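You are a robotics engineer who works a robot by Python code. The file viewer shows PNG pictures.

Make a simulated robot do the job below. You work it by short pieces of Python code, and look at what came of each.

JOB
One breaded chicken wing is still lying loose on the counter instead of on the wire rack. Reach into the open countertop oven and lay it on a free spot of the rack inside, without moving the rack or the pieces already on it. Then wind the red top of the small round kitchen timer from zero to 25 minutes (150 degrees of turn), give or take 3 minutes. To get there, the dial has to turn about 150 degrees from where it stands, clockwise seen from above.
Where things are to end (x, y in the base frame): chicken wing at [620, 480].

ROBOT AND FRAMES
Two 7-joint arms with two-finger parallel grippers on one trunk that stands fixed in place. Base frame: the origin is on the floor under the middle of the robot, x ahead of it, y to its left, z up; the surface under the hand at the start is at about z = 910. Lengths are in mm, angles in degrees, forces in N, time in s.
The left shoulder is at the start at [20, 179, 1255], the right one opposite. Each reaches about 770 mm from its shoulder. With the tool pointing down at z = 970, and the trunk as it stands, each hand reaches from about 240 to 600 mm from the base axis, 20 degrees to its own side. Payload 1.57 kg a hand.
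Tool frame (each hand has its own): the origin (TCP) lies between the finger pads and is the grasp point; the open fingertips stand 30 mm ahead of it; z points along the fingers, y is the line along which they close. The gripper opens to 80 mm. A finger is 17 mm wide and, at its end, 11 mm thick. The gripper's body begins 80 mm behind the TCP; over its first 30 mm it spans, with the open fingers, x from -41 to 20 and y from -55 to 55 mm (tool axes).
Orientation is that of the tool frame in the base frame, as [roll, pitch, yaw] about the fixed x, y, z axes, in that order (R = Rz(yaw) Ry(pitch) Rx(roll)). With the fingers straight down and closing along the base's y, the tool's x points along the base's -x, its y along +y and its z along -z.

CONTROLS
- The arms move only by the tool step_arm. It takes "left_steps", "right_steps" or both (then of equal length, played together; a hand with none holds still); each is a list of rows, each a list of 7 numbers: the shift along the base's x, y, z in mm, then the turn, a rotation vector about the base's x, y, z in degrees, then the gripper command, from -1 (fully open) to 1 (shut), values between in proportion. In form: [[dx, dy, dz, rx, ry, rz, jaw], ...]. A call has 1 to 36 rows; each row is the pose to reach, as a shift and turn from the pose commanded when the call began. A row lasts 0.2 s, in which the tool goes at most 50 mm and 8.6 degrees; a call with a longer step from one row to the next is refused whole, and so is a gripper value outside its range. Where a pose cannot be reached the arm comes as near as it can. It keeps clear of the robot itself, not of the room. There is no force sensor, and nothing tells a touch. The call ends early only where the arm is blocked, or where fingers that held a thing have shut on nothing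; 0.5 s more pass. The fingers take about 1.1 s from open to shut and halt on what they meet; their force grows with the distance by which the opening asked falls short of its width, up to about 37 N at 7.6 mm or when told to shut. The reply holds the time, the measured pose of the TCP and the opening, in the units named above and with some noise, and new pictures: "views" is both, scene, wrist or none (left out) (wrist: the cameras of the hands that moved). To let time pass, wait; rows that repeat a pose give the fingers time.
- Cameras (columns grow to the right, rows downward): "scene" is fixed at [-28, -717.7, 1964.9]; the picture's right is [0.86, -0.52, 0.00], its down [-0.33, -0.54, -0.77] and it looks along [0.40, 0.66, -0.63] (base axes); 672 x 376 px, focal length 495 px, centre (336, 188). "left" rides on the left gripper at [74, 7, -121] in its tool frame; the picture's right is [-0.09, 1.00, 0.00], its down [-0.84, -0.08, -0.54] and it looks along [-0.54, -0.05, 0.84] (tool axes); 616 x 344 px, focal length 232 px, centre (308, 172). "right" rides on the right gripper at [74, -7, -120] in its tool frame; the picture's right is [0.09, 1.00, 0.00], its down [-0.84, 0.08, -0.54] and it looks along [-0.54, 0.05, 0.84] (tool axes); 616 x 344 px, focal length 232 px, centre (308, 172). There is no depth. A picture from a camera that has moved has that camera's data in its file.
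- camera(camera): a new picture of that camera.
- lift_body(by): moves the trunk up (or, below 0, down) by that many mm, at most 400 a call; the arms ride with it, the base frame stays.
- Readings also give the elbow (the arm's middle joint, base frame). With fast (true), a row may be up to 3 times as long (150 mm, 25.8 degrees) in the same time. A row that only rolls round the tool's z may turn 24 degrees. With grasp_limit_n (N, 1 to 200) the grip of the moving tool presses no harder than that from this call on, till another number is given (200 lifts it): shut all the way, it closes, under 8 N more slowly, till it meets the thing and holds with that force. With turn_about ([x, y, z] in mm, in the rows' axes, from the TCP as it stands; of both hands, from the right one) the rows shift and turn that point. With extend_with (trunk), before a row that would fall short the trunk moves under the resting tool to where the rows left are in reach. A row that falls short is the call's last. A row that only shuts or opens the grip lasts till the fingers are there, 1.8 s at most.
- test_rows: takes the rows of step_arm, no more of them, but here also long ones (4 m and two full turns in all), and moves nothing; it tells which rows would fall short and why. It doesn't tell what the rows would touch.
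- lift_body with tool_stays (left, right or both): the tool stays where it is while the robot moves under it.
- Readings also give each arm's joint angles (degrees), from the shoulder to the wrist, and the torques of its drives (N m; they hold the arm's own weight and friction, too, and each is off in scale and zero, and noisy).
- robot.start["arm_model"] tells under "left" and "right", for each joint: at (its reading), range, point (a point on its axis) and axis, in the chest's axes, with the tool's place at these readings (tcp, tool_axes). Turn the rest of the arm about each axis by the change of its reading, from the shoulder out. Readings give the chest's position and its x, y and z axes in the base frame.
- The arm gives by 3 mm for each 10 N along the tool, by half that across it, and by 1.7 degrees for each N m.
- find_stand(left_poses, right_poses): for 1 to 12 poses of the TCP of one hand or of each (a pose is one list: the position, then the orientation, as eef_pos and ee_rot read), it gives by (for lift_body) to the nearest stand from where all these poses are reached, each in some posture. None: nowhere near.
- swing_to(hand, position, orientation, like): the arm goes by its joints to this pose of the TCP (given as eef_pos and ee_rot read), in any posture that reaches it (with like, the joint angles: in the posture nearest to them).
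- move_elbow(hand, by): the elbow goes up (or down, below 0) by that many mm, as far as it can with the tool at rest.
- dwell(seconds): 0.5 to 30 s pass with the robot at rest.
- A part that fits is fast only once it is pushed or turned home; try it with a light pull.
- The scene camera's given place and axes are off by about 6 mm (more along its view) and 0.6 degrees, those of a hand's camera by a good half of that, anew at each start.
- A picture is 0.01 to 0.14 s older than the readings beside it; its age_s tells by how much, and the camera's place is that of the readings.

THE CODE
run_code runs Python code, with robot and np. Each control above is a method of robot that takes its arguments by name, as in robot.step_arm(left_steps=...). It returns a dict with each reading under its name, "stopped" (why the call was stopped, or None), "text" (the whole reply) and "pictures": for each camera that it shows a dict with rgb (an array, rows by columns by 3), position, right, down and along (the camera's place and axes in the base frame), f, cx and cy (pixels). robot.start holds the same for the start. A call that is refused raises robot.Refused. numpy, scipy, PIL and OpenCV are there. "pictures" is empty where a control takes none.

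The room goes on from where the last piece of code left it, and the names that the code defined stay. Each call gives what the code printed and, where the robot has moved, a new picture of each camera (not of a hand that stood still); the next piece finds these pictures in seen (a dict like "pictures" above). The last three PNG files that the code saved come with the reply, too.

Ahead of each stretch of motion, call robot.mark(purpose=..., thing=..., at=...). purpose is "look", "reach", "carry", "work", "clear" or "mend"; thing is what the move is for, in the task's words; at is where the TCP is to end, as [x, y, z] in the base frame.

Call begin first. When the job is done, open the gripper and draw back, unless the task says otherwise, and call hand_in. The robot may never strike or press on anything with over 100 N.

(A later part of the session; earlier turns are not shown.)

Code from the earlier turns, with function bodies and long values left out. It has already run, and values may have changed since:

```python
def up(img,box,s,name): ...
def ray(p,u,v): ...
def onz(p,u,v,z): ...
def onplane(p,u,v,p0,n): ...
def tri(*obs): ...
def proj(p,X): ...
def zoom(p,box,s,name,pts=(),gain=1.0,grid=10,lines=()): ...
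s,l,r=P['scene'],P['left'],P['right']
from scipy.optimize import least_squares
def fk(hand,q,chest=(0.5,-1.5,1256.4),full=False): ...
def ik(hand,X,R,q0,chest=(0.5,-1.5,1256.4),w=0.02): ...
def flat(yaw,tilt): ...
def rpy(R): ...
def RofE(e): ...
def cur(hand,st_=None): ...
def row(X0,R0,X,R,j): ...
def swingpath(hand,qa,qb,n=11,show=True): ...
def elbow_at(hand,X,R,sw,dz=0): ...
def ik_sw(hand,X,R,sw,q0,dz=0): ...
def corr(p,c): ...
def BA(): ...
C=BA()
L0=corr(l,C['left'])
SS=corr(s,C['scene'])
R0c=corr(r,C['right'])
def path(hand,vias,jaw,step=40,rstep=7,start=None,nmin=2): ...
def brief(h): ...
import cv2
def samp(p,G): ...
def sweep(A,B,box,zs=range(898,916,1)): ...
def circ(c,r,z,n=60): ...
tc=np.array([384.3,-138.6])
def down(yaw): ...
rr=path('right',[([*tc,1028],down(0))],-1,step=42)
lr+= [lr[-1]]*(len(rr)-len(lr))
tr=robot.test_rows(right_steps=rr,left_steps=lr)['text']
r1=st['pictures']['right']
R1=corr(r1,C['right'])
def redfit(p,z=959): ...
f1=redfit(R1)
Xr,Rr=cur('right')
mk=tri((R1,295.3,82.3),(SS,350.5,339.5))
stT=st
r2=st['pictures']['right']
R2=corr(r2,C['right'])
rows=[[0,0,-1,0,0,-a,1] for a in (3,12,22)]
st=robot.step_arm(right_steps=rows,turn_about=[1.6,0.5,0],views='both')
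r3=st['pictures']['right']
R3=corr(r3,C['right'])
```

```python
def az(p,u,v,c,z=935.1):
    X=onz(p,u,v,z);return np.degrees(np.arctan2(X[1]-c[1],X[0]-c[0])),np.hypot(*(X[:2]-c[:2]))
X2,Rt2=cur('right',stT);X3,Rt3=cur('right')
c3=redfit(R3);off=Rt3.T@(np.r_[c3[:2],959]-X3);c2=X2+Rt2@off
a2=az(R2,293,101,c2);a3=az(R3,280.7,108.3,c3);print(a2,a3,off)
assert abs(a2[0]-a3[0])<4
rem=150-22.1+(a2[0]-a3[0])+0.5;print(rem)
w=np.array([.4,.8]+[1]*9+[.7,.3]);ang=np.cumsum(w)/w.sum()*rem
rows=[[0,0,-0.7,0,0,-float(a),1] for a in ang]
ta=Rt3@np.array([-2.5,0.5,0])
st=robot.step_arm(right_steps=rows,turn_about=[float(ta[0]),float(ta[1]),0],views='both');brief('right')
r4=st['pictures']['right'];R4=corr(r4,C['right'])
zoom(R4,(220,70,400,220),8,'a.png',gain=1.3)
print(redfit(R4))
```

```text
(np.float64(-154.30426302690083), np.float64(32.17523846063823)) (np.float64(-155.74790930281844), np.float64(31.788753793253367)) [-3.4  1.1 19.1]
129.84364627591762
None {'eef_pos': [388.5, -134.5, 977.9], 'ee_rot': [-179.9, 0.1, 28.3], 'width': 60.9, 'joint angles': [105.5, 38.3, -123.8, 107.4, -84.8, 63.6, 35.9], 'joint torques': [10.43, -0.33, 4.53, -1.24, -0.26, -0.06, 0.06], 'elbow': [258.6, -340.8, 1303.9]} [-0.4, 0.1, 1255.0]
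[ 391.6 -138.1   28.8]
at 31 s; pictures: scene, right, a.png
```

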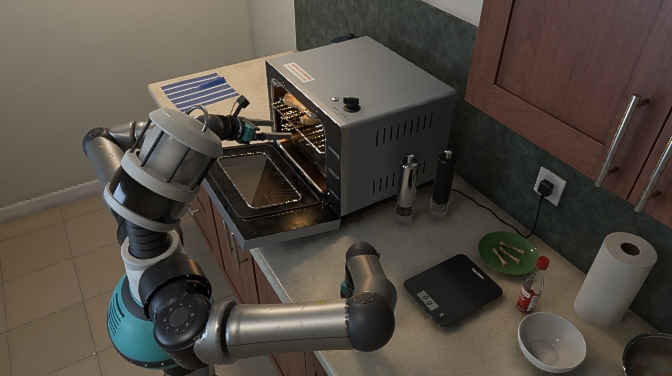

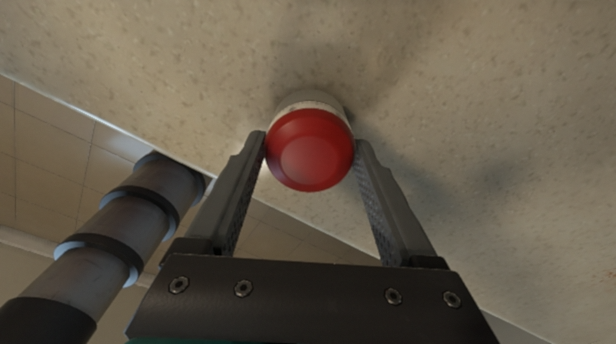

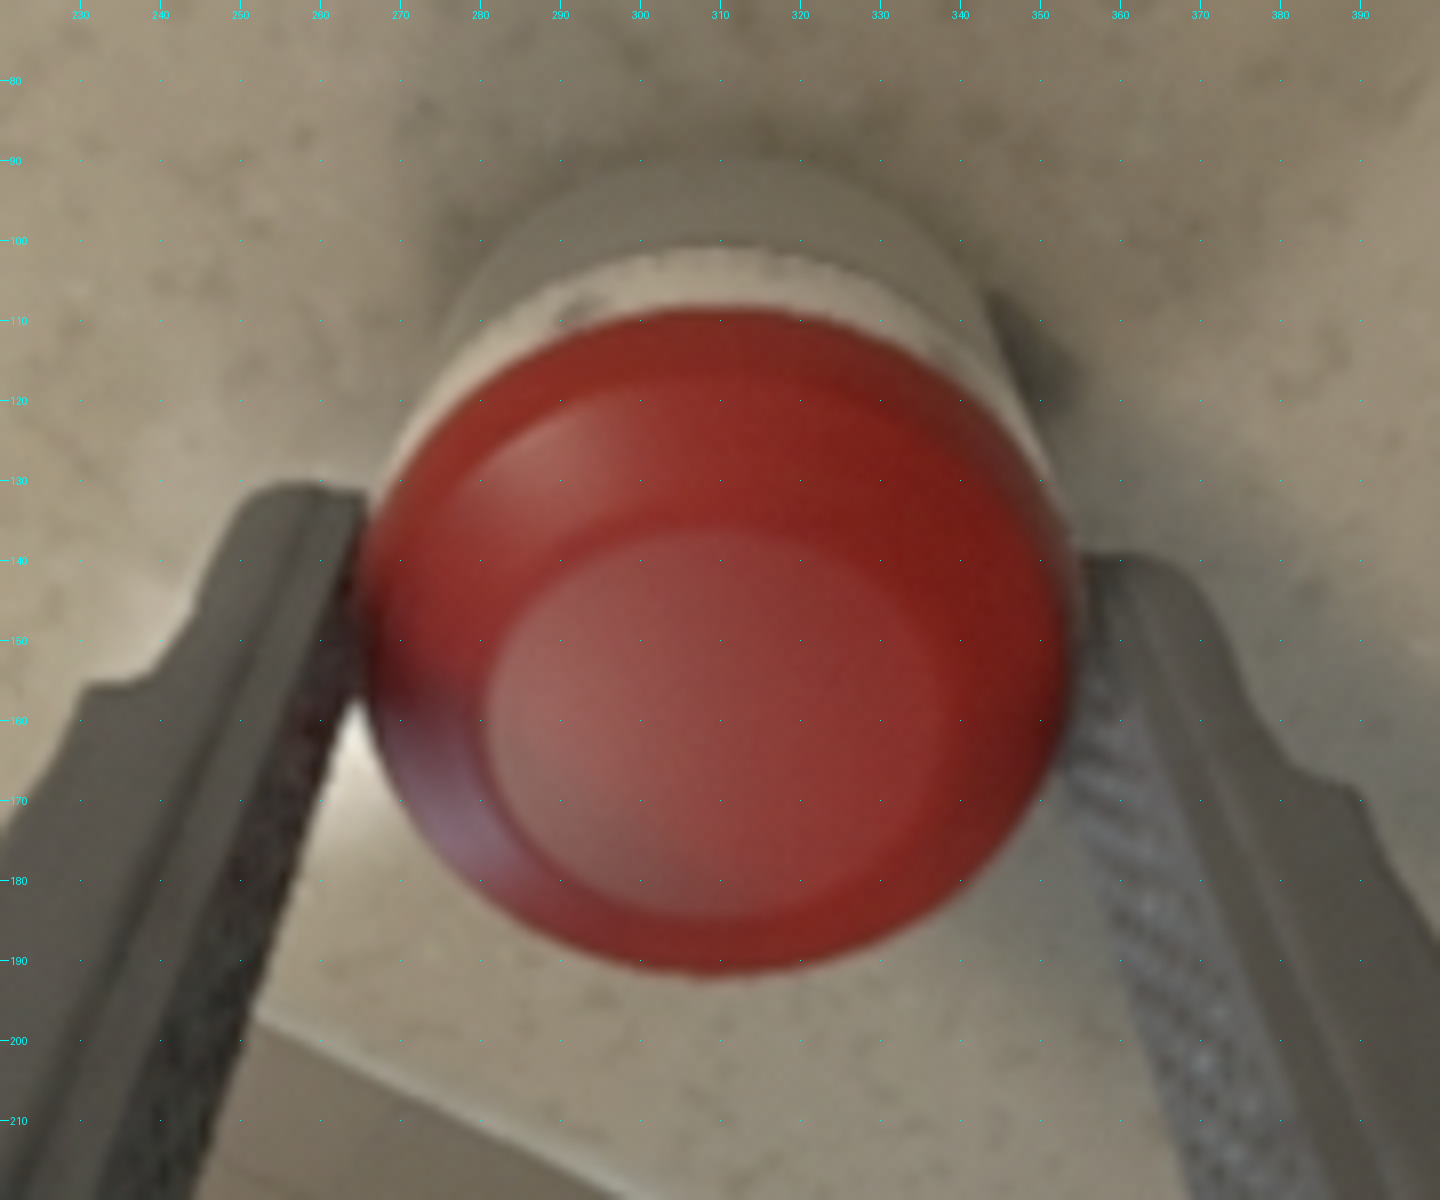

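```python
Xc,Rc=cur('right')
o=np.array(SS['position']);d=np.array([372,-148,940])-o;d/=np.linalg.norm(d)
def clear_view(X,sw):
    E=elbow_at('right',X,Rc,sw);W=np.array(X)+[0,0,210];Sh=np.array([20,-180,1256])
    pts=np.concatenate([np.linspace(Sh,E,15),np.linspace(E,W,15),np.linspace(W,np.array(X)-[0,0,30],15)])
    return np.linalg.norm(np.cross(pts-o,d),axis=1).min()
best=None
for X in ([390,-100,1110],[400,-70,1110],[410,-50,1120],[420,-30,1140],[430,-20,1170]):
    c=min(clear_view(X,sw) for sw in (108,117,125));print(X,round(c))
    if best is None and c>85: best=X
assert best
rows=[[0,0,0,0,0,0,-1]]+path('right',[(Xc+[0,0,50],Rc),(best,Rc)],-1,step=32)
tr=robot.test_rows(right_steps=rows)['text'];print(tr);assert 'every row' in tr
robot.mark(purpose='clear',thing='red top of the kitchen timer',at=best)
st=robot.step_arm(right_steps=rows,views='both');brief('right')
s5=corr(st['pictures']['scene'],C['scene'])
zoom(s5,(330,300,385,360),16,'a.png',gain=1.4)
```

```text
[390, -100, 1110] 50
[400, -70, 1110] 72
[410, -50, 1120] 89
[420, -30, 1140] 108
[430, -20, 1170] 125
every row is in reach
None {'eef_pos': [409.3, -49.1, 1119.9], 'ee_rot': [-179.9, 0.1, 28.2], 'width': 79.6, 'joint angles': [117.7, 24.6, -112.8, 96.0, -65.6, 77.9, 35.6], 'joint torques': [11.64, -0.16, 5.67, -2.45, -0.01, -0.04, 0.03], 'elbow': [267.0, -277.9, 1376.4]} [-0.2, 0.4, 1256.7]
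at 33 s; pictures: scene, right, a.png
```

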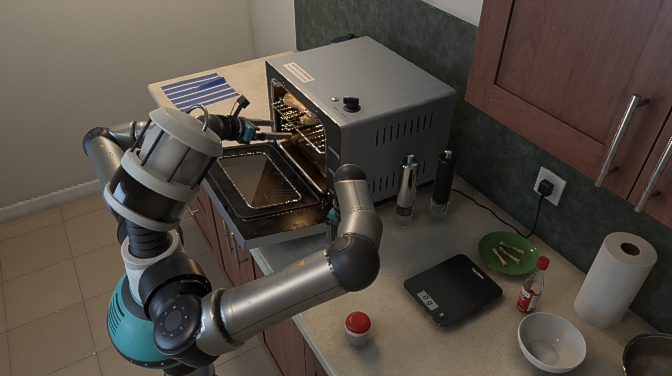

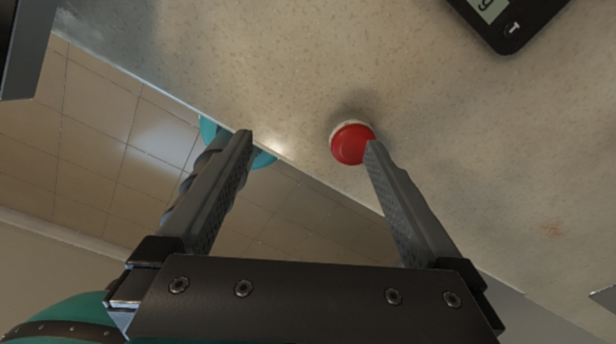

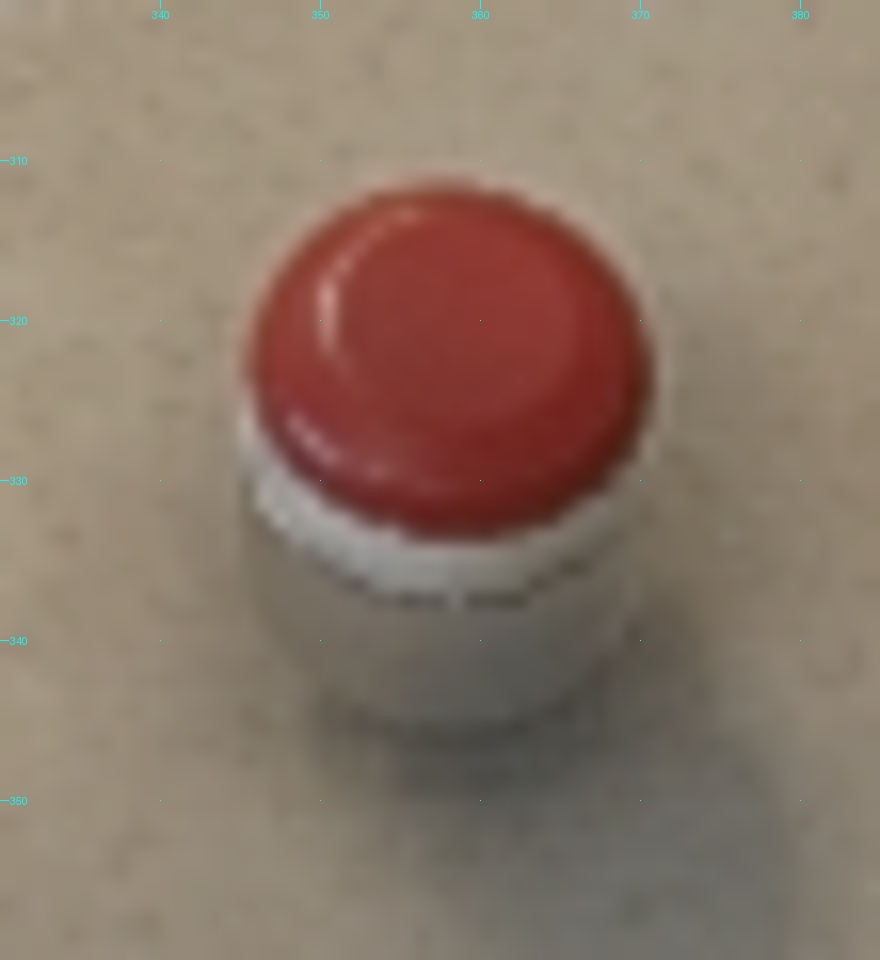

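```python
def avg(cam,n=8):
    ps=[robot.camera(camera=cam)['pictures'][cam] for _ in range(n)]
    return corr(dict(ps[-1],rgb=np.mean([np.asarray(p['rgb']).astype(float) for p in ps],0)),C[cam])
Sa=avg('scene');Ra=avg('right')
zoom(Sa,(335,305,380,355),20,'a.png',gain=1.4)
zoom(Ra,(320,100,390,170),16,'b.png',gain=1.3)
a=Sa['rgb'][326:346,344:372];print((a[...,0]-a[...,1]).round().astype(int))
```

```text
[[16 22 37 52 60 64 67 69 69 68 68 68 68 69 69 69 68 68 67 67 67 65 63 58 48 34 22 15]
 [13 14 26 41 51 56 60 64 66 66 65 66 66 67 67 67 67 66 65 65 65 63 59 51 40 29 19 14]
 [12 10 15 28 42 50 56 60 63 63 64 64 65 66 66 66 65 64 64 63 61 58 52 43 32 22 16 13]
 [12  8  8 16 29 42 52 58 61 62 62 63 64 64 64 64 63 62 60 58 55 50 43 34 24 17 13 12]
 [13  8  5  7 15 28 41 51 57 60 61 62 62 62 61 61 59 57 55 52 47 40 32 23 16 12 11 12]
 [14 10  7  4  6 13 24 36 45 52 55 57 58 58 57 55 54 50 47 43 37 29 21 15 11 10 11 12]
 [13 12  9  6  3  4  9 16 26 34 40 44 48 48 48 46 44 40 36 31 25 18 13  9  8  9 11 12]
 [13 12 11  8  5  2  1  4  8 13 19 25 29 31 31 30 28 26 21 17 13 10  8  8  8  9 11 12]
 [13 12 11  9  7  4  2  1  1  2  5  8 10 12 12 13 12 12 10  8  8  7  7  7  8  9 11 12]
 [13 11 10 10  8  6  4  2  1  1  1  1  2  3  4  4  5  6  6  5  6  6  7  7  8  9 10 11]
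 [13 12 11 10  9  8  7  6  5  3  2  2  2  2  3  4  4  4  5  5  5  5  6  6  8  9 10 10]
 [14 12 11 10  9  9  8  8  7  6  6  5  4  4  4  4  4  5  4  4  4  4  4  6  7  8  9  9]
 [14 12 11 10  9  9  8  8  7  7  6  6  5  5  4  4  4  4  3  3  3  4  4  5  7  7  8  8]
 [13 13 11 10  9  8  8  8  8  7  7  6  5  4  4  3  3  2  2  2  3  3  4  5  6  6  6  7]
 [13 12 12 10  9  8  8  7  7  7  6  5  5  4  4  3  2  2  2  2  2  3  4  4  5  5  6  7]
 [12 12 12 10  9  8  8  8  7  6  6  5  4  4  3  2  2  2  2  2  2  3  4  4  4  5  5  6]
 [12 12 12 11 10  8  8  7  6  6  5  4  4  3  3  2  1  1  2  2  2  3  3  4  4  4  5  6]
 [12 12 12 11 10  9  8  7  6  6  5  4  4  3  2  2  2  2  2  1  2  2  3  3  4  4  5  5]
 [12 12 11 11 10  8  7  7  6  5  4  4  3  3  2  2  2  2  2  2  2  2  2  3  3  4  4  4]
 [12 12 12 11 10  9  8  7  5  5  4  3  3  3  2  2  1  2  2  2  2  2  2  2  3  4  4  4]]
at 33 s; pictures: a.png, b.png
```

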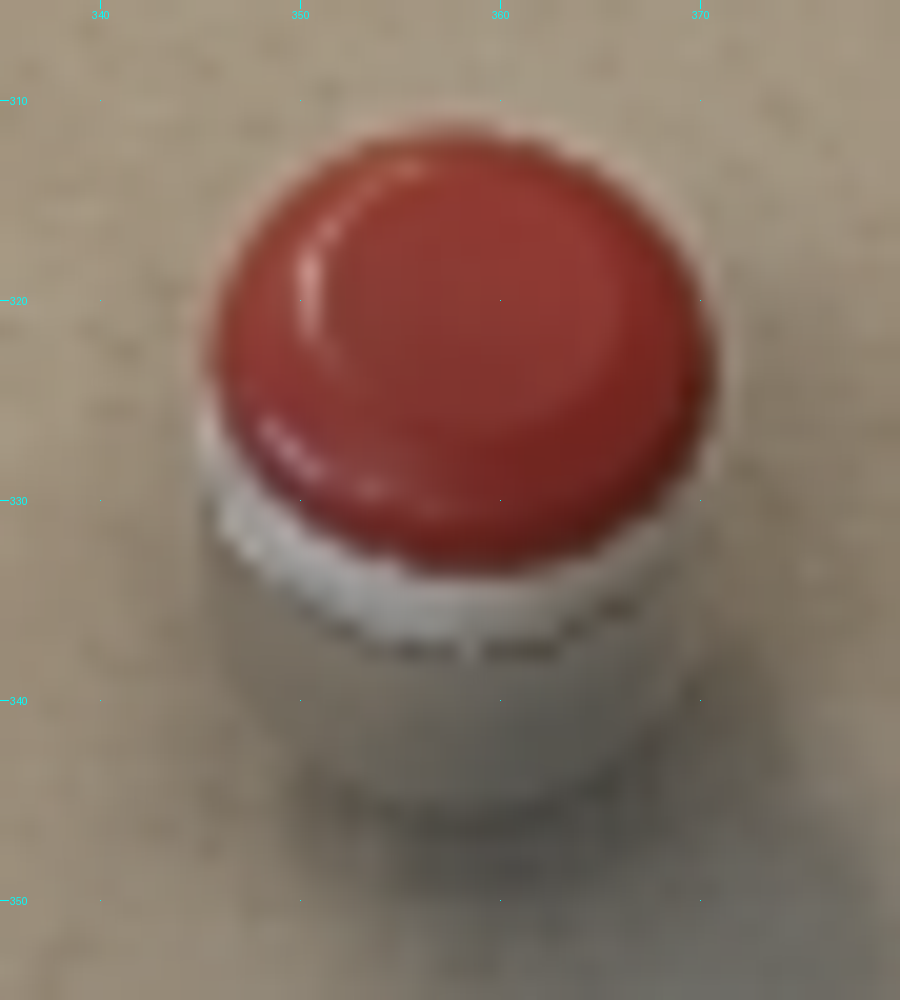

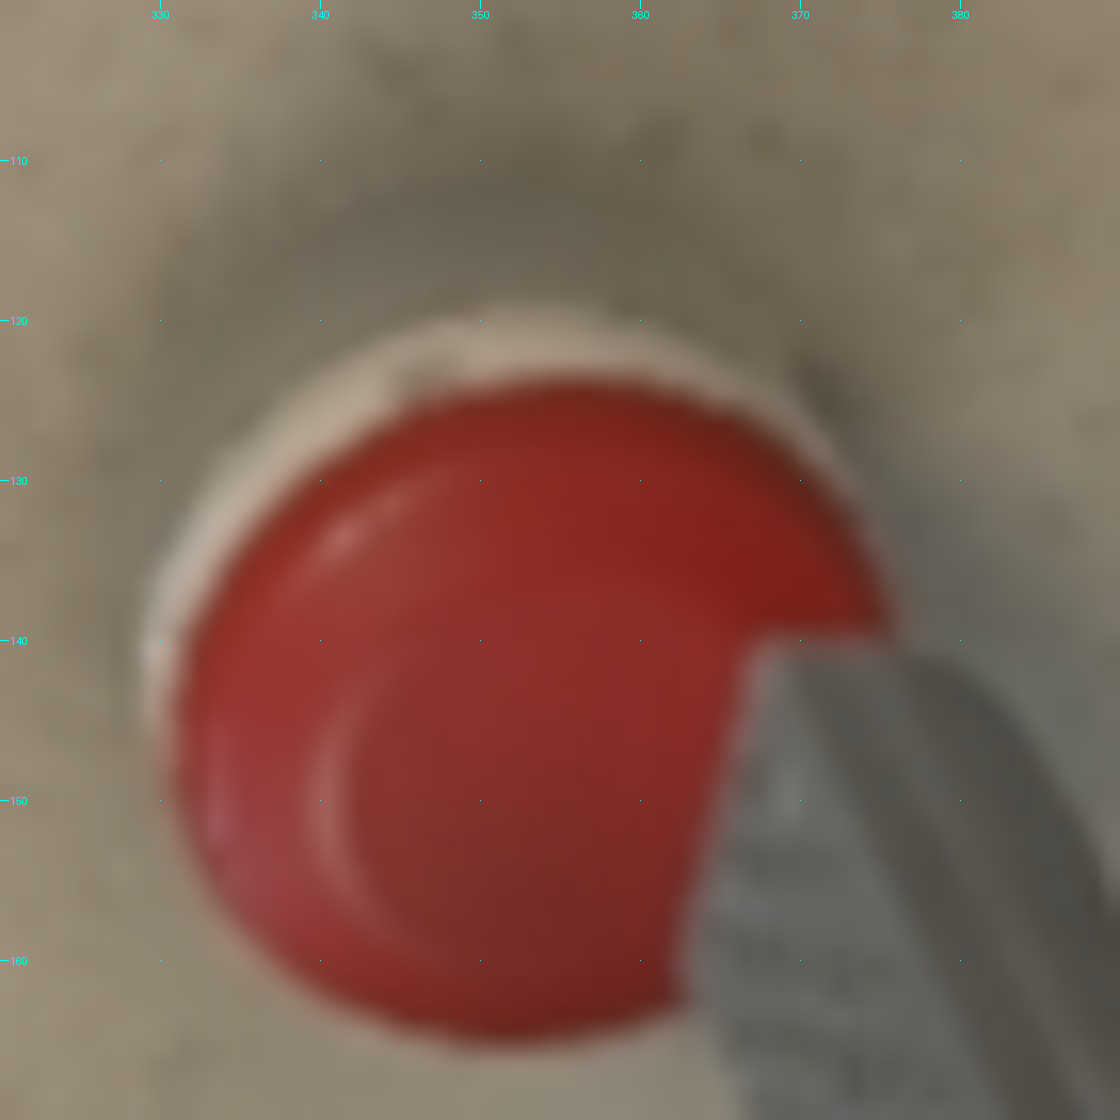

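```python
X=[350,-140,1085]
rows=path('right',[(X,down(-10))],-1,step=30,rstep=8.2)
tr=robot.test_rows(right_steps=rows)['text'];print(len(rows),tr);assert 'every row' in tr
robot.mark(purpose='look',thing='kitchen timer',at=X)
st=robot.step_arm(right_steps=rows);brief('right')
Rb=avg('right',4)
fb=redfit(Rb);print(fb)
u,v=proj(Rb,[*fb[:2],950]).astype(int)
zoom(Rb,(u-45,v-45,u+45,v+40),13,'a.png',gain=1.3)
```

```text
19 every row is in reach
None {'eef_pos': [350.7, -141.6, 1083.2], 'ee_rot': [179.9, 0.1, 170.2], 'width': 79.6, 'joint angles': [108.6, 48.8, -104.6, 118.9, -79.6, 83.7, -102.3], 'joint torques': [10.06, -1.06, 5.61, -1.21, 0.07, 0.01, 0.09], 'elbow': [224.5, -379.7, 1318.2]} [-0.2, 0.3, 1256.5]
[ 389.3 -134.    29.6]
at 37 s; pictures: scene, right, a.png
```

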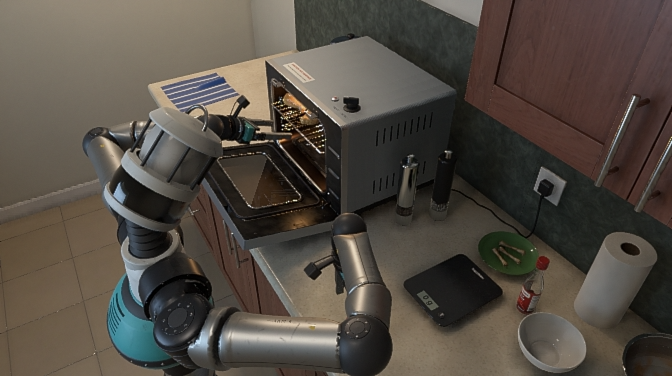

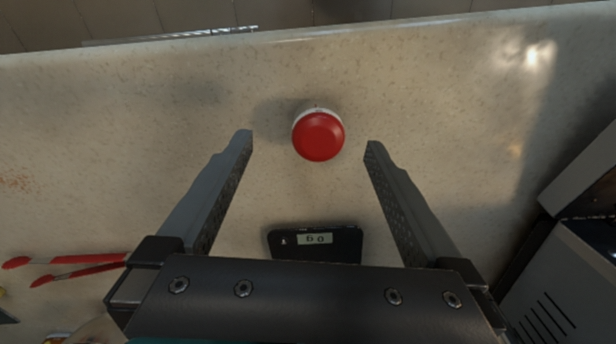

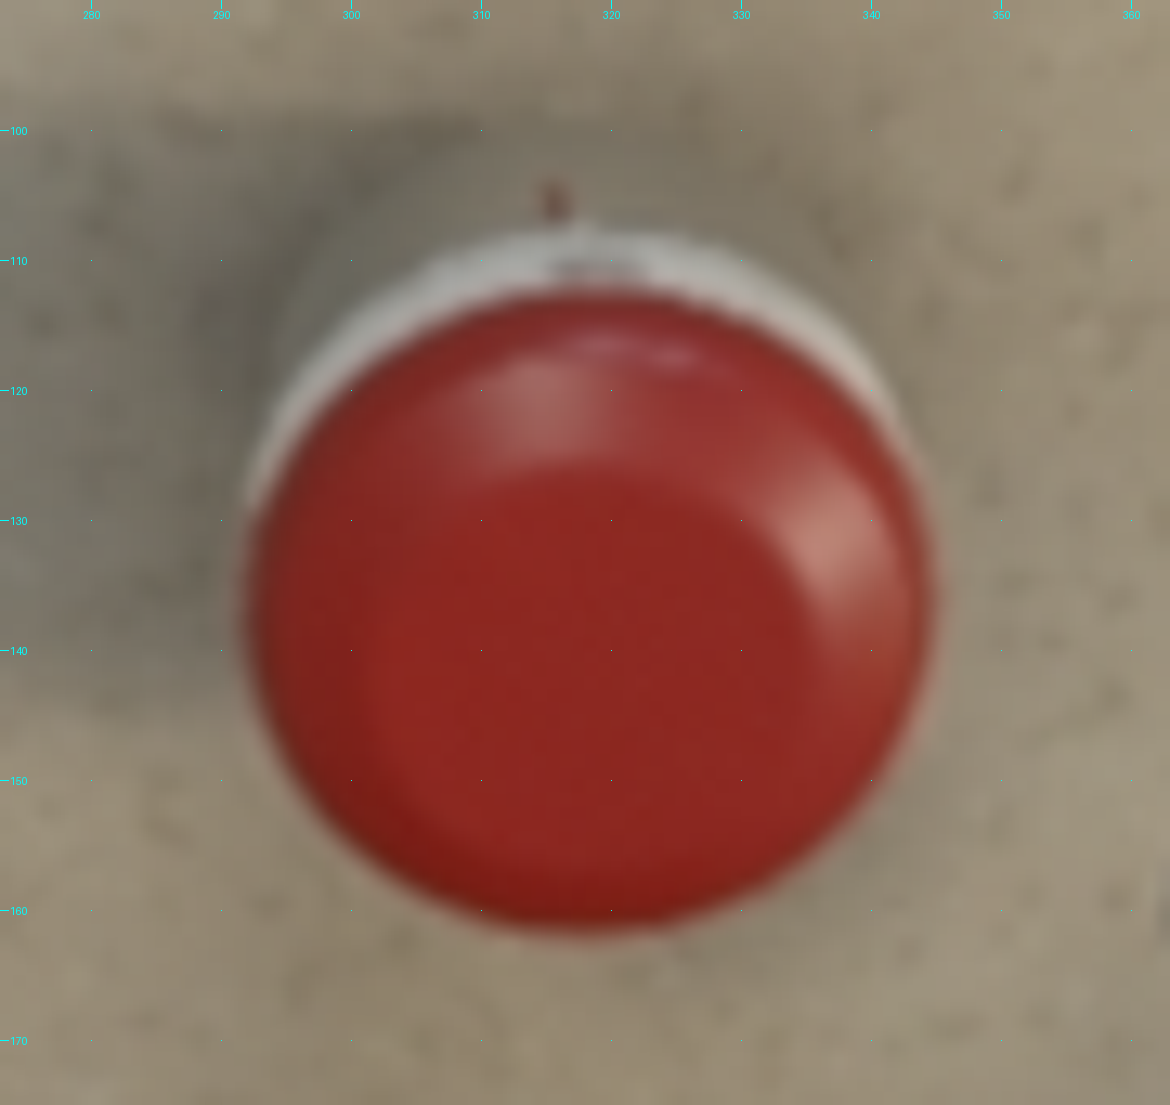

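```python
def rimpts(p,c,z=960,angs=np.arange(0,360,10),r0=24,r1=37):
    a=np.asarray(p['rgb']).astype(np.float32);gch=a[...,1];out=[]
    for t in np.radians(angs):
        rs=np.arange(r0,r1,.1);Q=np.stack([c[0]+rs*np.cos(t),c[1]+rs*np.sin(t),np.full(len(rs),z)],1)
        uv=proj(p,Q);from scipy.ndimage import map_coordinates,gaussian_filter1d
        g=gaussian_filter1d(map_coordinates(gch,[uv[:,1]-.5,uv[:,0]-.5],order=3),4,order=1)
        out.append(uv[np.argmax(g)])
    return np.array(out)
def fitc(p,uv,z):
    Q=np.array([onz(p,u,v,z)[:2] for u,v in uv])
    return least_squares(lambda x:np.linalg.norm(Q-x[:2],axis=1)-x[2],[388,-135,30],loss='cauchy',f_scale=.4).x
for z in (957,960,963):
    print('z',z)
    for nm,p,c in [('SS',SS,(385,-138)),('L0',L0,(385,-138)),('R0',R0c,(385,-138)),('R1',R1,(385,-138)),('R2',R2,(386,-137)),('R3',R3,(387,-137.5)),('R4',R4,(386,-136)),('Ra',Ra,(388,-134)),('Rb',Rb,(389,-134)),('Sa',Sa,(389,-134))]:
        print('  ',nm,fitc(p,rimpts(p,c),z))
cb=fitc(Rb,rimpts(Rb,(389,-134)),960)
print('mark',az(Rb,315.7,105.5,cb),'20',az(Rb,319,110.8,cb,952))
```

```text
z 957
   SS [ 385.  -138.6   31. ]
   L0 [ 386.4 -139.6   31.5]
   R0 [ 385.6 -137.9   30. ]
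   R1 [ 385.7 -138.1   31. ]
   R2 [ 386.7 -136.4   31.6]
   R3 [ 389.  -138.    32.1]
   R4 [ 388.3 -138.4   31.8]
   Ra [ 389.2 -136.8   30.6]
   Rb [ 390.  -134.1   30.8]
   Sa [ 389.6 -134.7   30.9]
z 960
   SS [ 383.8 -140.3   30.9]
   L0 [ 386.  -137.3   31.4]
   R0 [ 385.5 -137.8   29.8]
   R1 [ 384.5 -138.2   30.5]
   R2 [ 385.1 -136.6   30.9]
   R3 [ 387.4 -137.6   31.4]
   R4 [ 389.7 -137.5   31.2]
   Ra [ 390.1 -135.5   30.3]
   Rb [ 388.6 -134.1   30.4]
   Sa [ 388.4 -136.4   30.8]
z 963
   SS [ 382.6 -142.    30.8]
   L0 [ 385.6 -135.    31.2]
   R0 [ 385.4 -137.7   29.6]
   R1 [ 383.4 -138.3   30. ]
   R2 [ 383.4 -136.8   30.2]
   R3 [ 385.8 -137.1   30.7]
   R4 [ 391.  -136.6   30.5]
   Ra [ 391.  -134.1   29.9]
   Rb [ 387.2 -134.1   30. ]
   Sa [ 387.2 -138.2   30.7]
mark (np.float64(-179.1971154144029), np.float64(30.18068424729162)) 20 (np.float64(174.8182385955153), np.float64(29.393767967348875))
at 37 s; pictures: none, as the robot has not moved
```

```python
robot.mark(purpose='mend',thing='red top of the kitchen timer',at=[389.3,-134.8,977])
Xm=np.array([389.3,-134.8,980.])
rows=path('right',[(Xm+[-1,0,42],down(-10)),(Xm,down(-10))],-1,step=24)
rows.append(rows[-1][:6]+[1.0])
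st=robot.step_arm(right_steps=rows,grasp_limit_n=25,views='wrist');brief('right')
R5_=corr(st['pictures']['right'],C['right']);stM=st
assert 58<st['right_width']<64
rows=[[0,0,4,0,0,0,1],[0,0,5,0,0,4,1],[0,0,5,0,0,12,1],[0,0,5,0,0,20,1],[0,0,4,0,0,25,1],[0,0,0,0,0,25,1],[0,0,-3.5,0,0,25,1]]
st=robot.step_arm(right_steps=rows,views='wrist');brief('right')
R6_=corr(st['pictures']['right'],C['right'])
zoom(R5_,(250,75,370,200),8,'a.png',gain=1.3);zoom(R6_,(250,75,370,200),8,'b.png',gain=1.3)
c5=fitc(R5_,rimpts(R5_,(389,-134)),960);c6=fitc(R6_,rimpts(R6_,(389,-134)),960);print(c5,c6)
```

```text
None {'eef_pos': [388.6, -136.4, 980.0], 'ee_rot': [180.0, 0.0, 169.7], 'width': 60.7, 'joint angles': [96.1, 42.3, -110.8, 107.5, -90.6, 72.7, -105.3], 'joint torques': [11.22, -0.76, 5.68, -0.84, 0.06, -0.01, 0.01], 'elbow': [252.2, -354.2, 1272.2]} [-0.2, 0.3, 1256.4]
None {'eef_pos': [388.4, -136.0, 980.0], 'ee_rot': [-179.9, -0.3, -165.2], 'width': 60.7, 'joint angles': [95.9, 42.1, -110.8, 107.2, -90.5, 72.8, -130.5], 'joint torques': [10.24, -0.9, 4.87, -0.37, -0.11, -0.21, 0.08], 'elbow': [252.8, -356.3, 1272.0]} [-0.6, 0.4, 1256.4]
[ 389.3 -136.    30.8] [ 389.1 -134.3   30.9]
at 42 s; pictures: scene, right, a.png, b.png
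```

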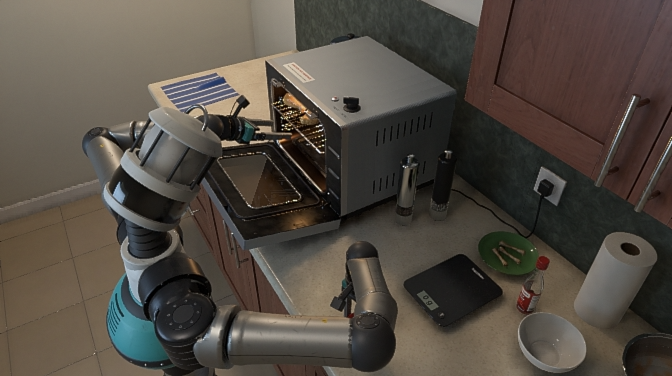

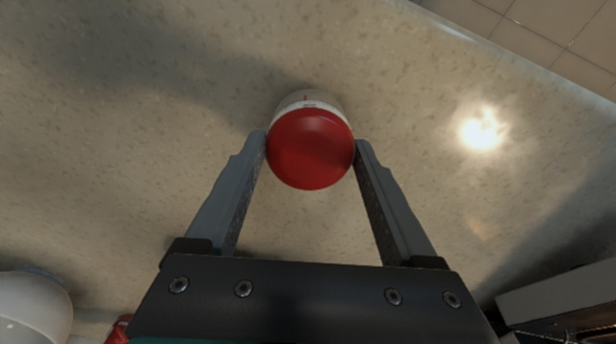

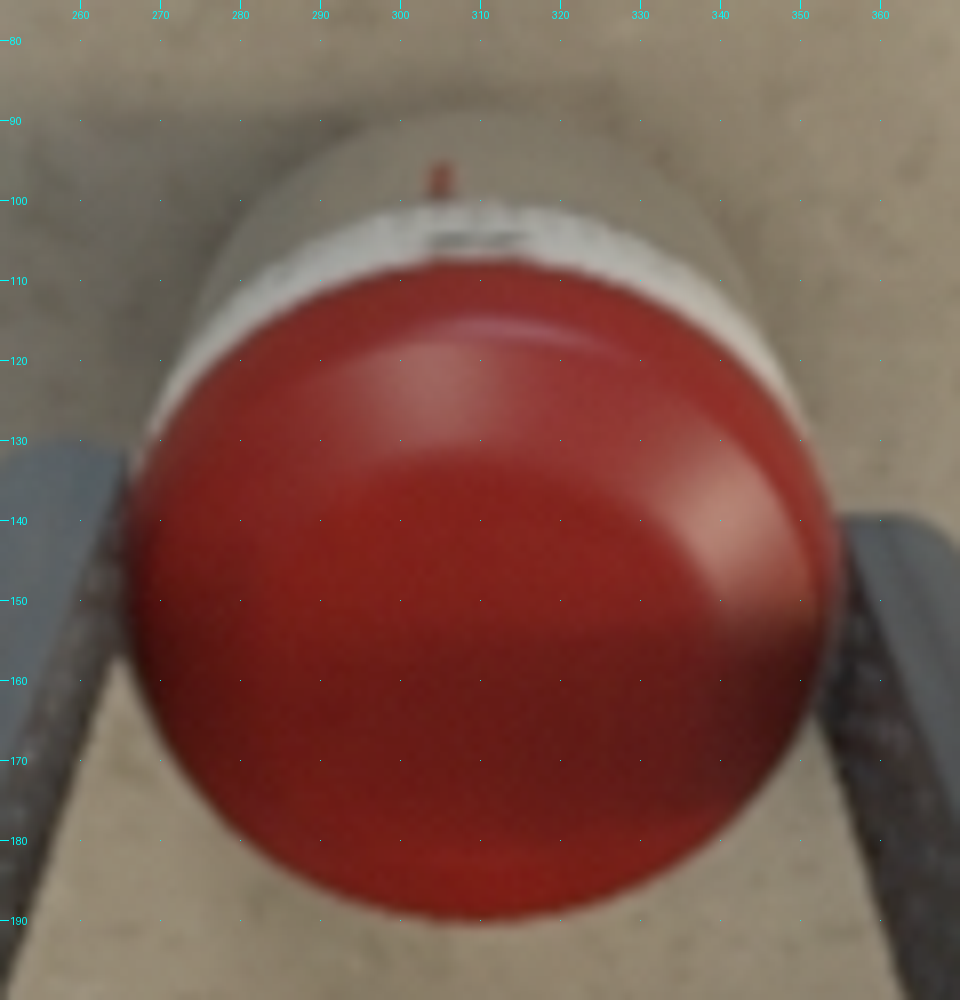

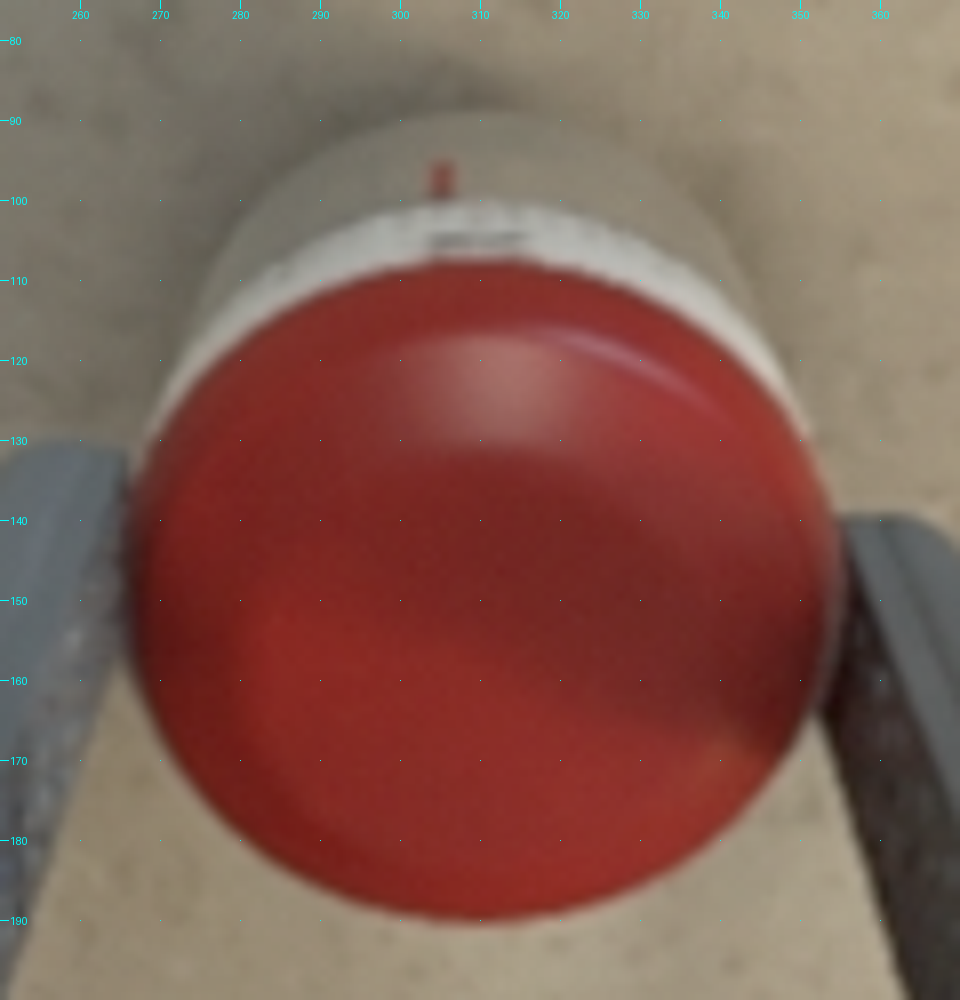

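```python
print('mark',az(R6_,305.3,97.3,c6),'20',az(R6_,309.8,105.5,c6,952))
robot.mark(purpose='work',thing='red top of the kitchen timer',at=[388.5,-136,979])
rows=[[0,0,-2,0,0,-a,1] for a in (1,8,16,22,25)]
st=robot.step_arm(right_steps=rows,views='wrist');brief('right')
R7_=corr(st['pictures']['right'],C['right'])
c7=fitc(R7_,rimpts(R7_,(389,-134)),960);print(c7)
zoom(R7_,(260,80,360,150),14,'a.png',gain=1.3)
```

```text
mark (np.float64(-153.78516790867764), np.float64(30.663666153437607)) 20 (np.float64(-159.44743624907593), np.float64(29.85438256914574))
None {'eef_pos': [389.8, -135.1, 979.5], 'ee_rot': [-180.0, 0.1, 169.7], 'width': 60.7, 'joint angles': [96.5, 41.8, -111.5, 107.0, -90.2, 72.2, -105.4], 'joint torques': [9.05, -0.44, 3.51, -0.42, -0.14, -0.11, 0.09], 'elbow': [253.3, -354.1, 1269.8]} [0.2, -0.1, 1256.4]
[ 390.9 -133.9   30.9]
at 44 s; pictures: scene, right, a.png
```

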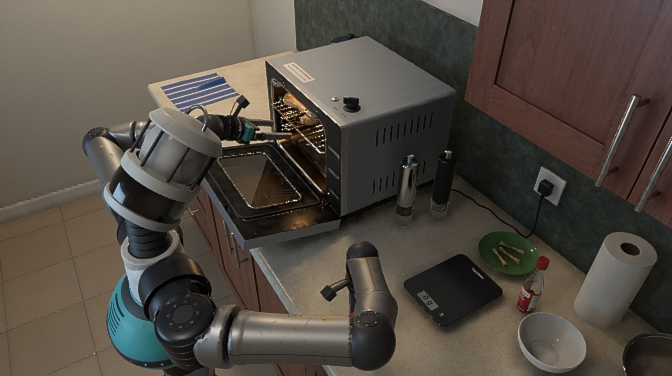

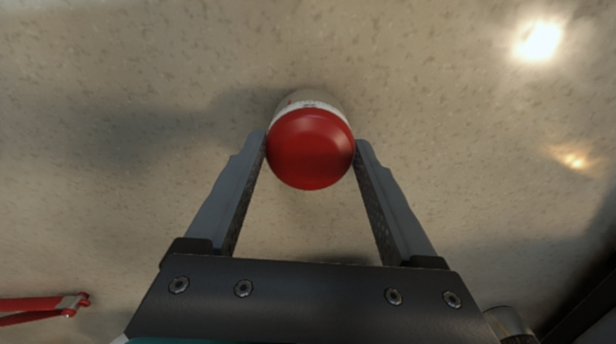

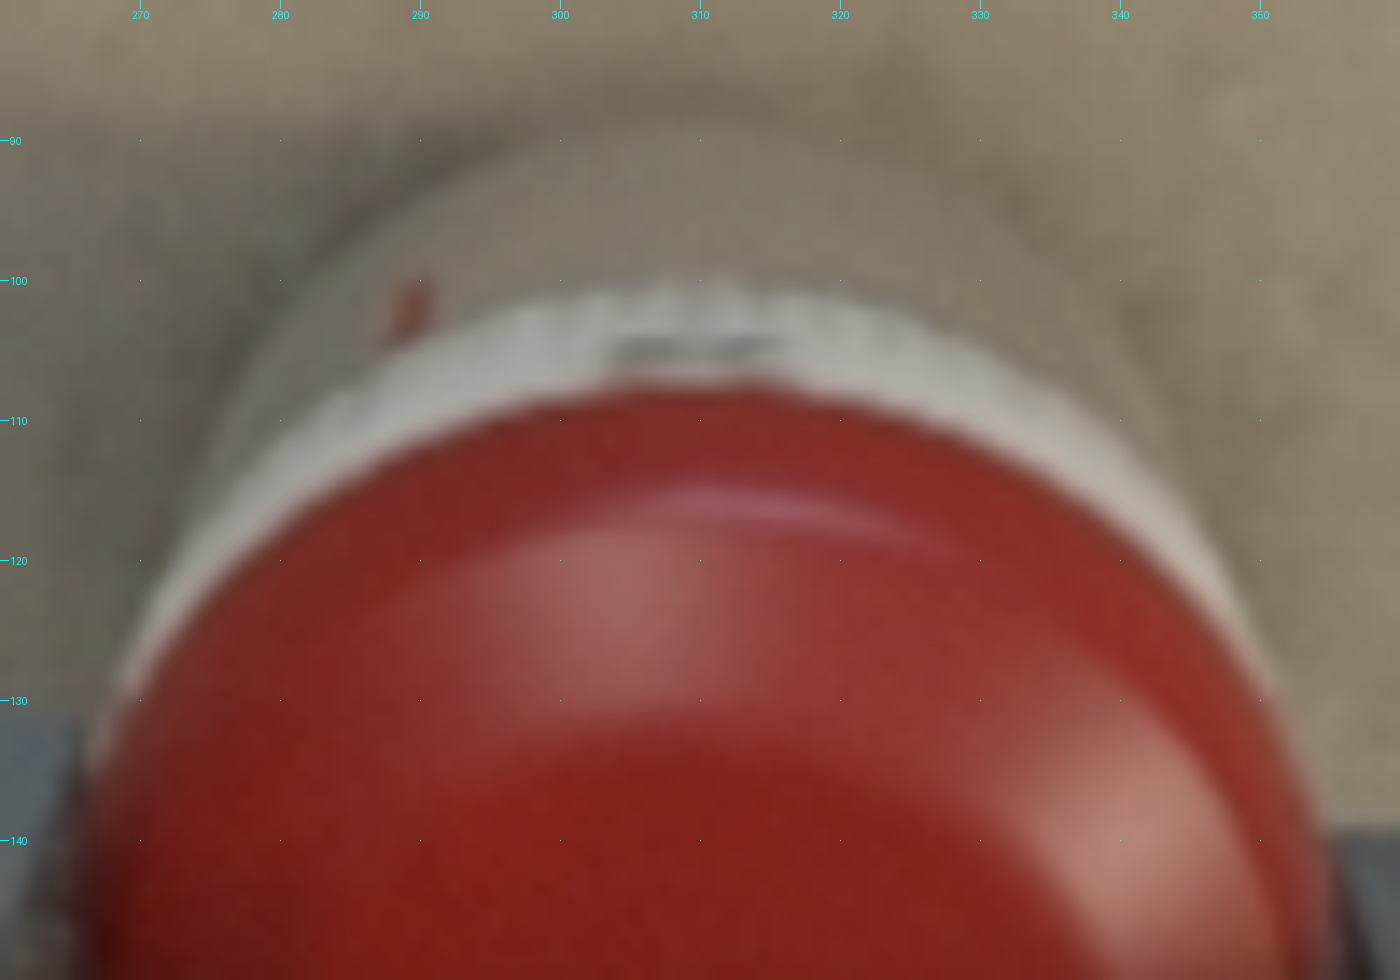

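```python
m=az(R7_,289.6,102.2,c7)[0];n20=az(R7_,309.8,105.3,c7,952)[0];val=120+(m-n20)%360;print('mark',m,'dial',val,val/6)
assert abs(val-150)<7
X=[360,-136,1110]
robot.mark(purpose='clear',thing='red top of the kitchen timer',at=X)
Xc,Rc=cur('right')
up_=path('right',[(Xc+[0,0,45],Rc),(X,Rc)],-1,step=30)
rows=[[0,0,4.5,0,0,0,1],[0,0,4.5,0,0,0,-1]]+[[a[0],a[1],a[2]+4.5]+a[3:] for a in up_]
st=robot.step_arm(right_steps=rows);brief('right')
Rf=avg('right',4);Lf=avg('left',1);Sf=avg('scene',2)
cf=fitc(Rf,rimpts(Rf,(390,-134)),960);print(cf)
u,v=proj(Rf,[*cf[:2],950]).astype(int)
zoom(Rf,(u-40,v-40,u+40,v+35),13,'a.png',gain=1.3,pts=proj(Rf,[[cf[0]+36*np.cos(np.radians(a)),cf[1]+36*np.sin(np.radians(a)),935] for a in (m,n20)]))
zoom(Lf,(100,0,460,150),4,'b.png',pts=proj(Lf,[[620,480,1144],[594,528.7,1143.1],[621.2,426.3,1146.9]]))
d=np.abs(Sf['rgb']-np.asarray(s['rgb']).astype(float))*3
zoom(dict(rgb=d),(0,0,672,376),2,'c.png',grid=50)
```

```text
mark -156.94319039543814 dial 147.42947647567257 24.571579412612095
None {'eef_pos': [359.3, -136.7, 1109.5], 'ee_rot': [180.0, 0.0, 169.7], 'width': 79.5, 'joint angles': [112.2, 46.7, -103.9, 115.3, -75.3, 85.8, -103.5], 'joint torques': [10.12, -1.49, 5.7, -1.96, 0.05, -0.02, 0.03], 'elbow': [227.5, -372.7, 1330.4]} [0.0, -0.1, 1254.5]
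[ 390.6 -134.    30.3]
at 46 s; pictures: scene, right, a.png, b.png, c.png
```

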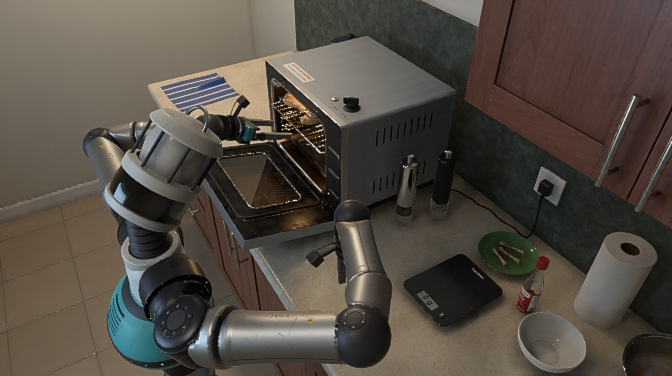

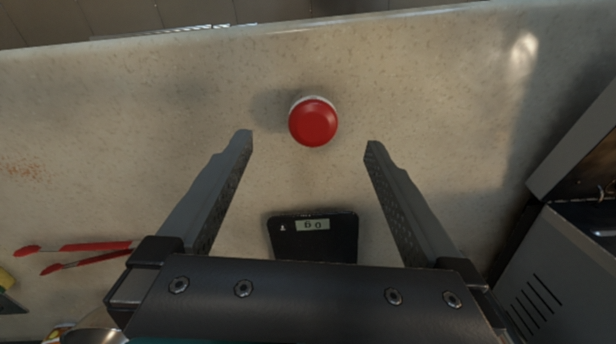

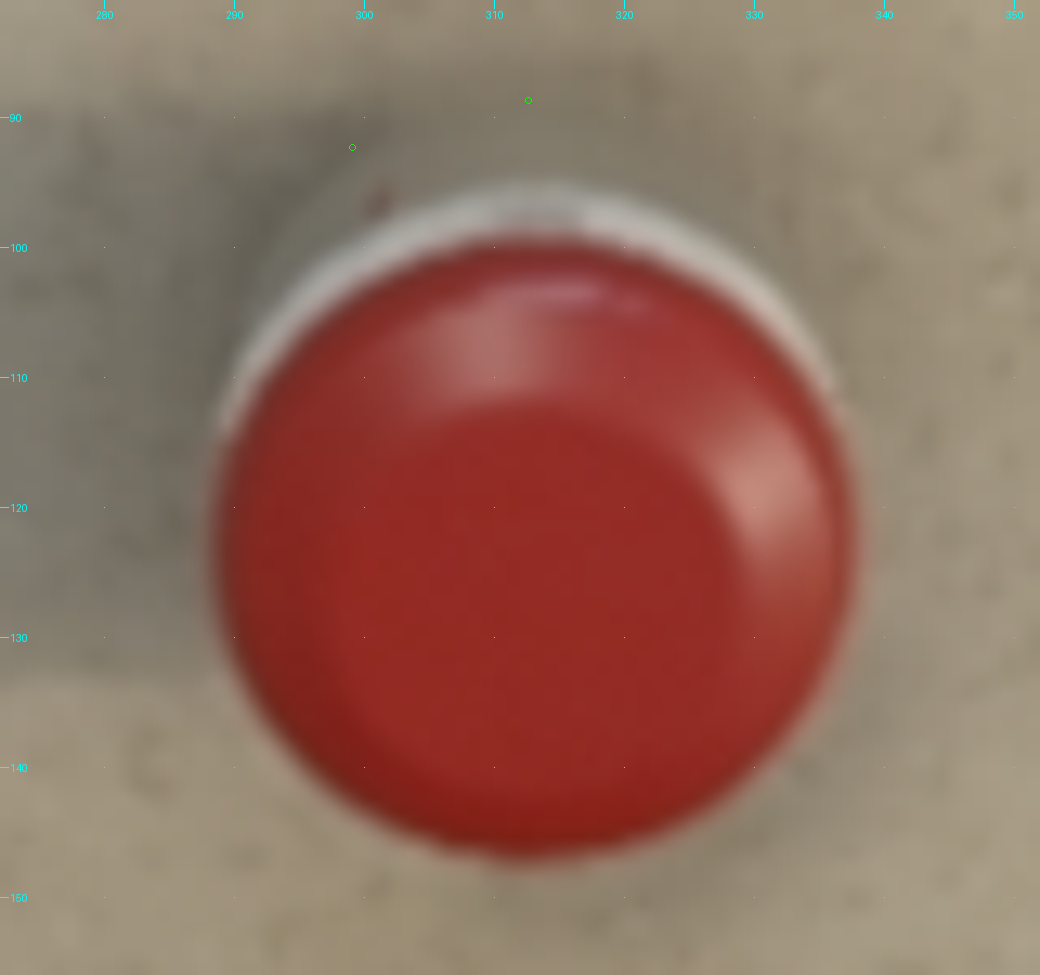

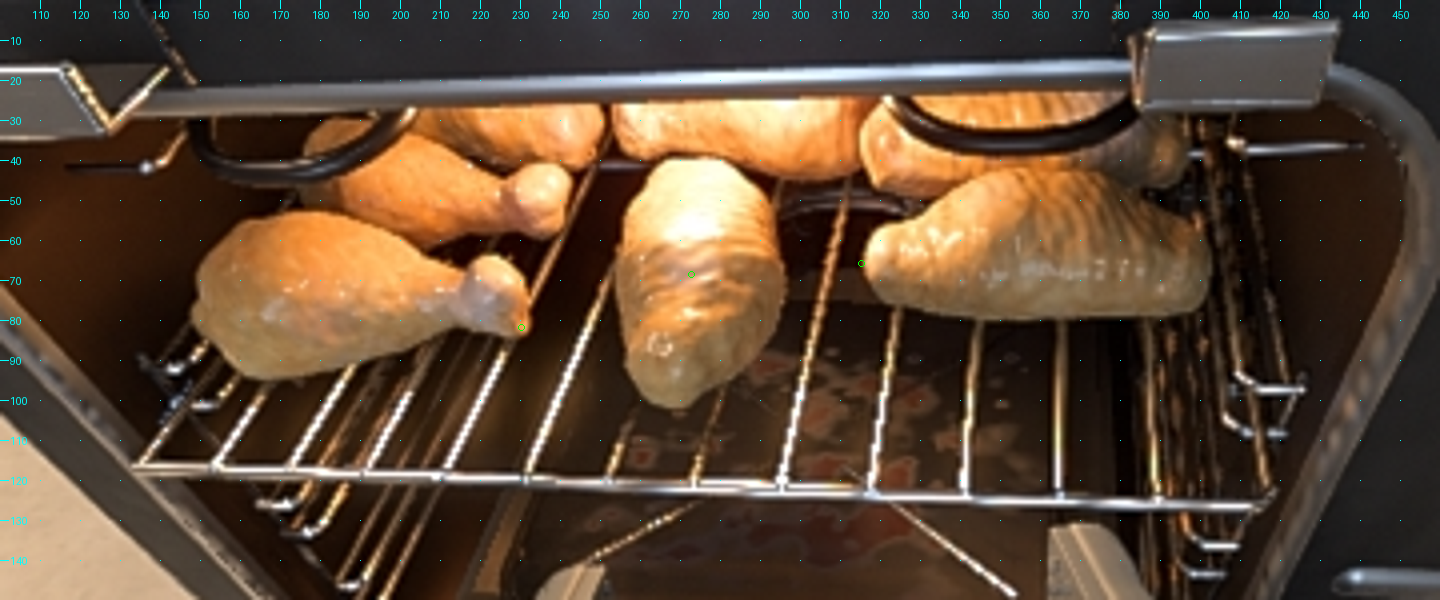

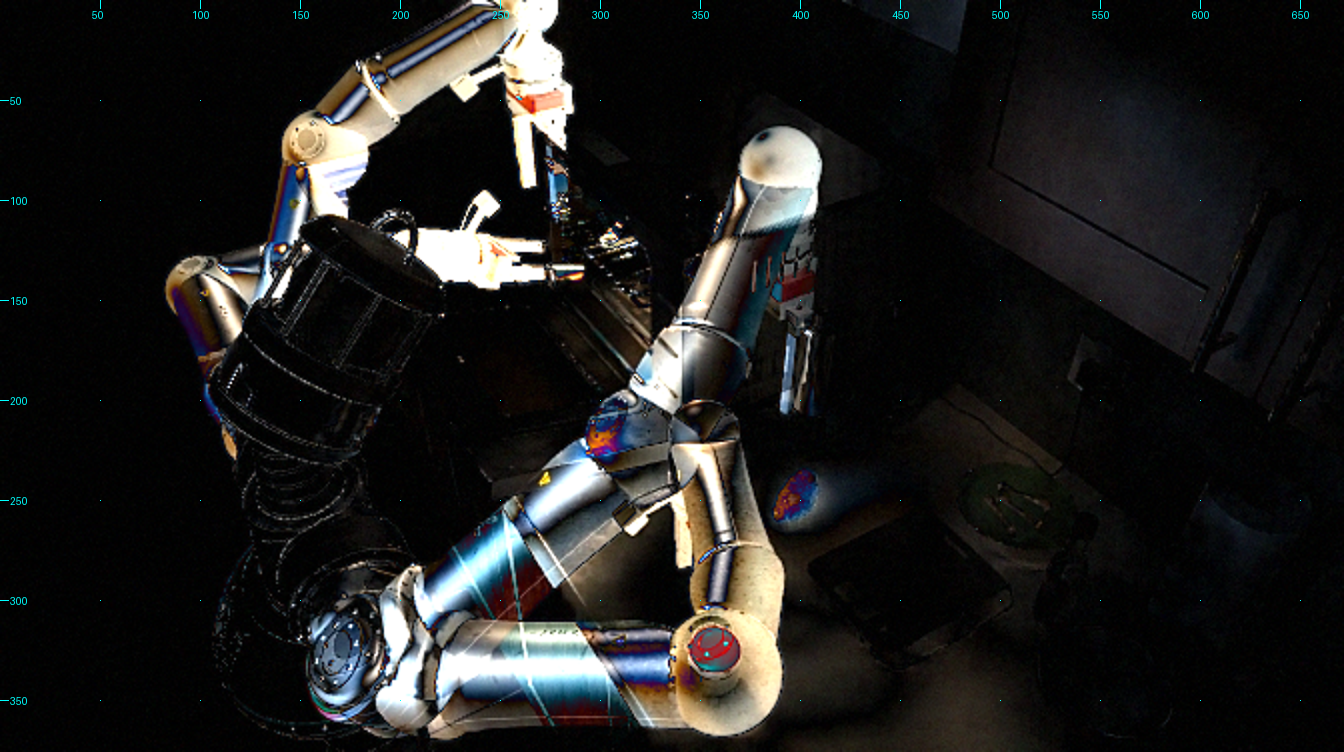

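Request:
hand_in()

```text
Handed in.
```

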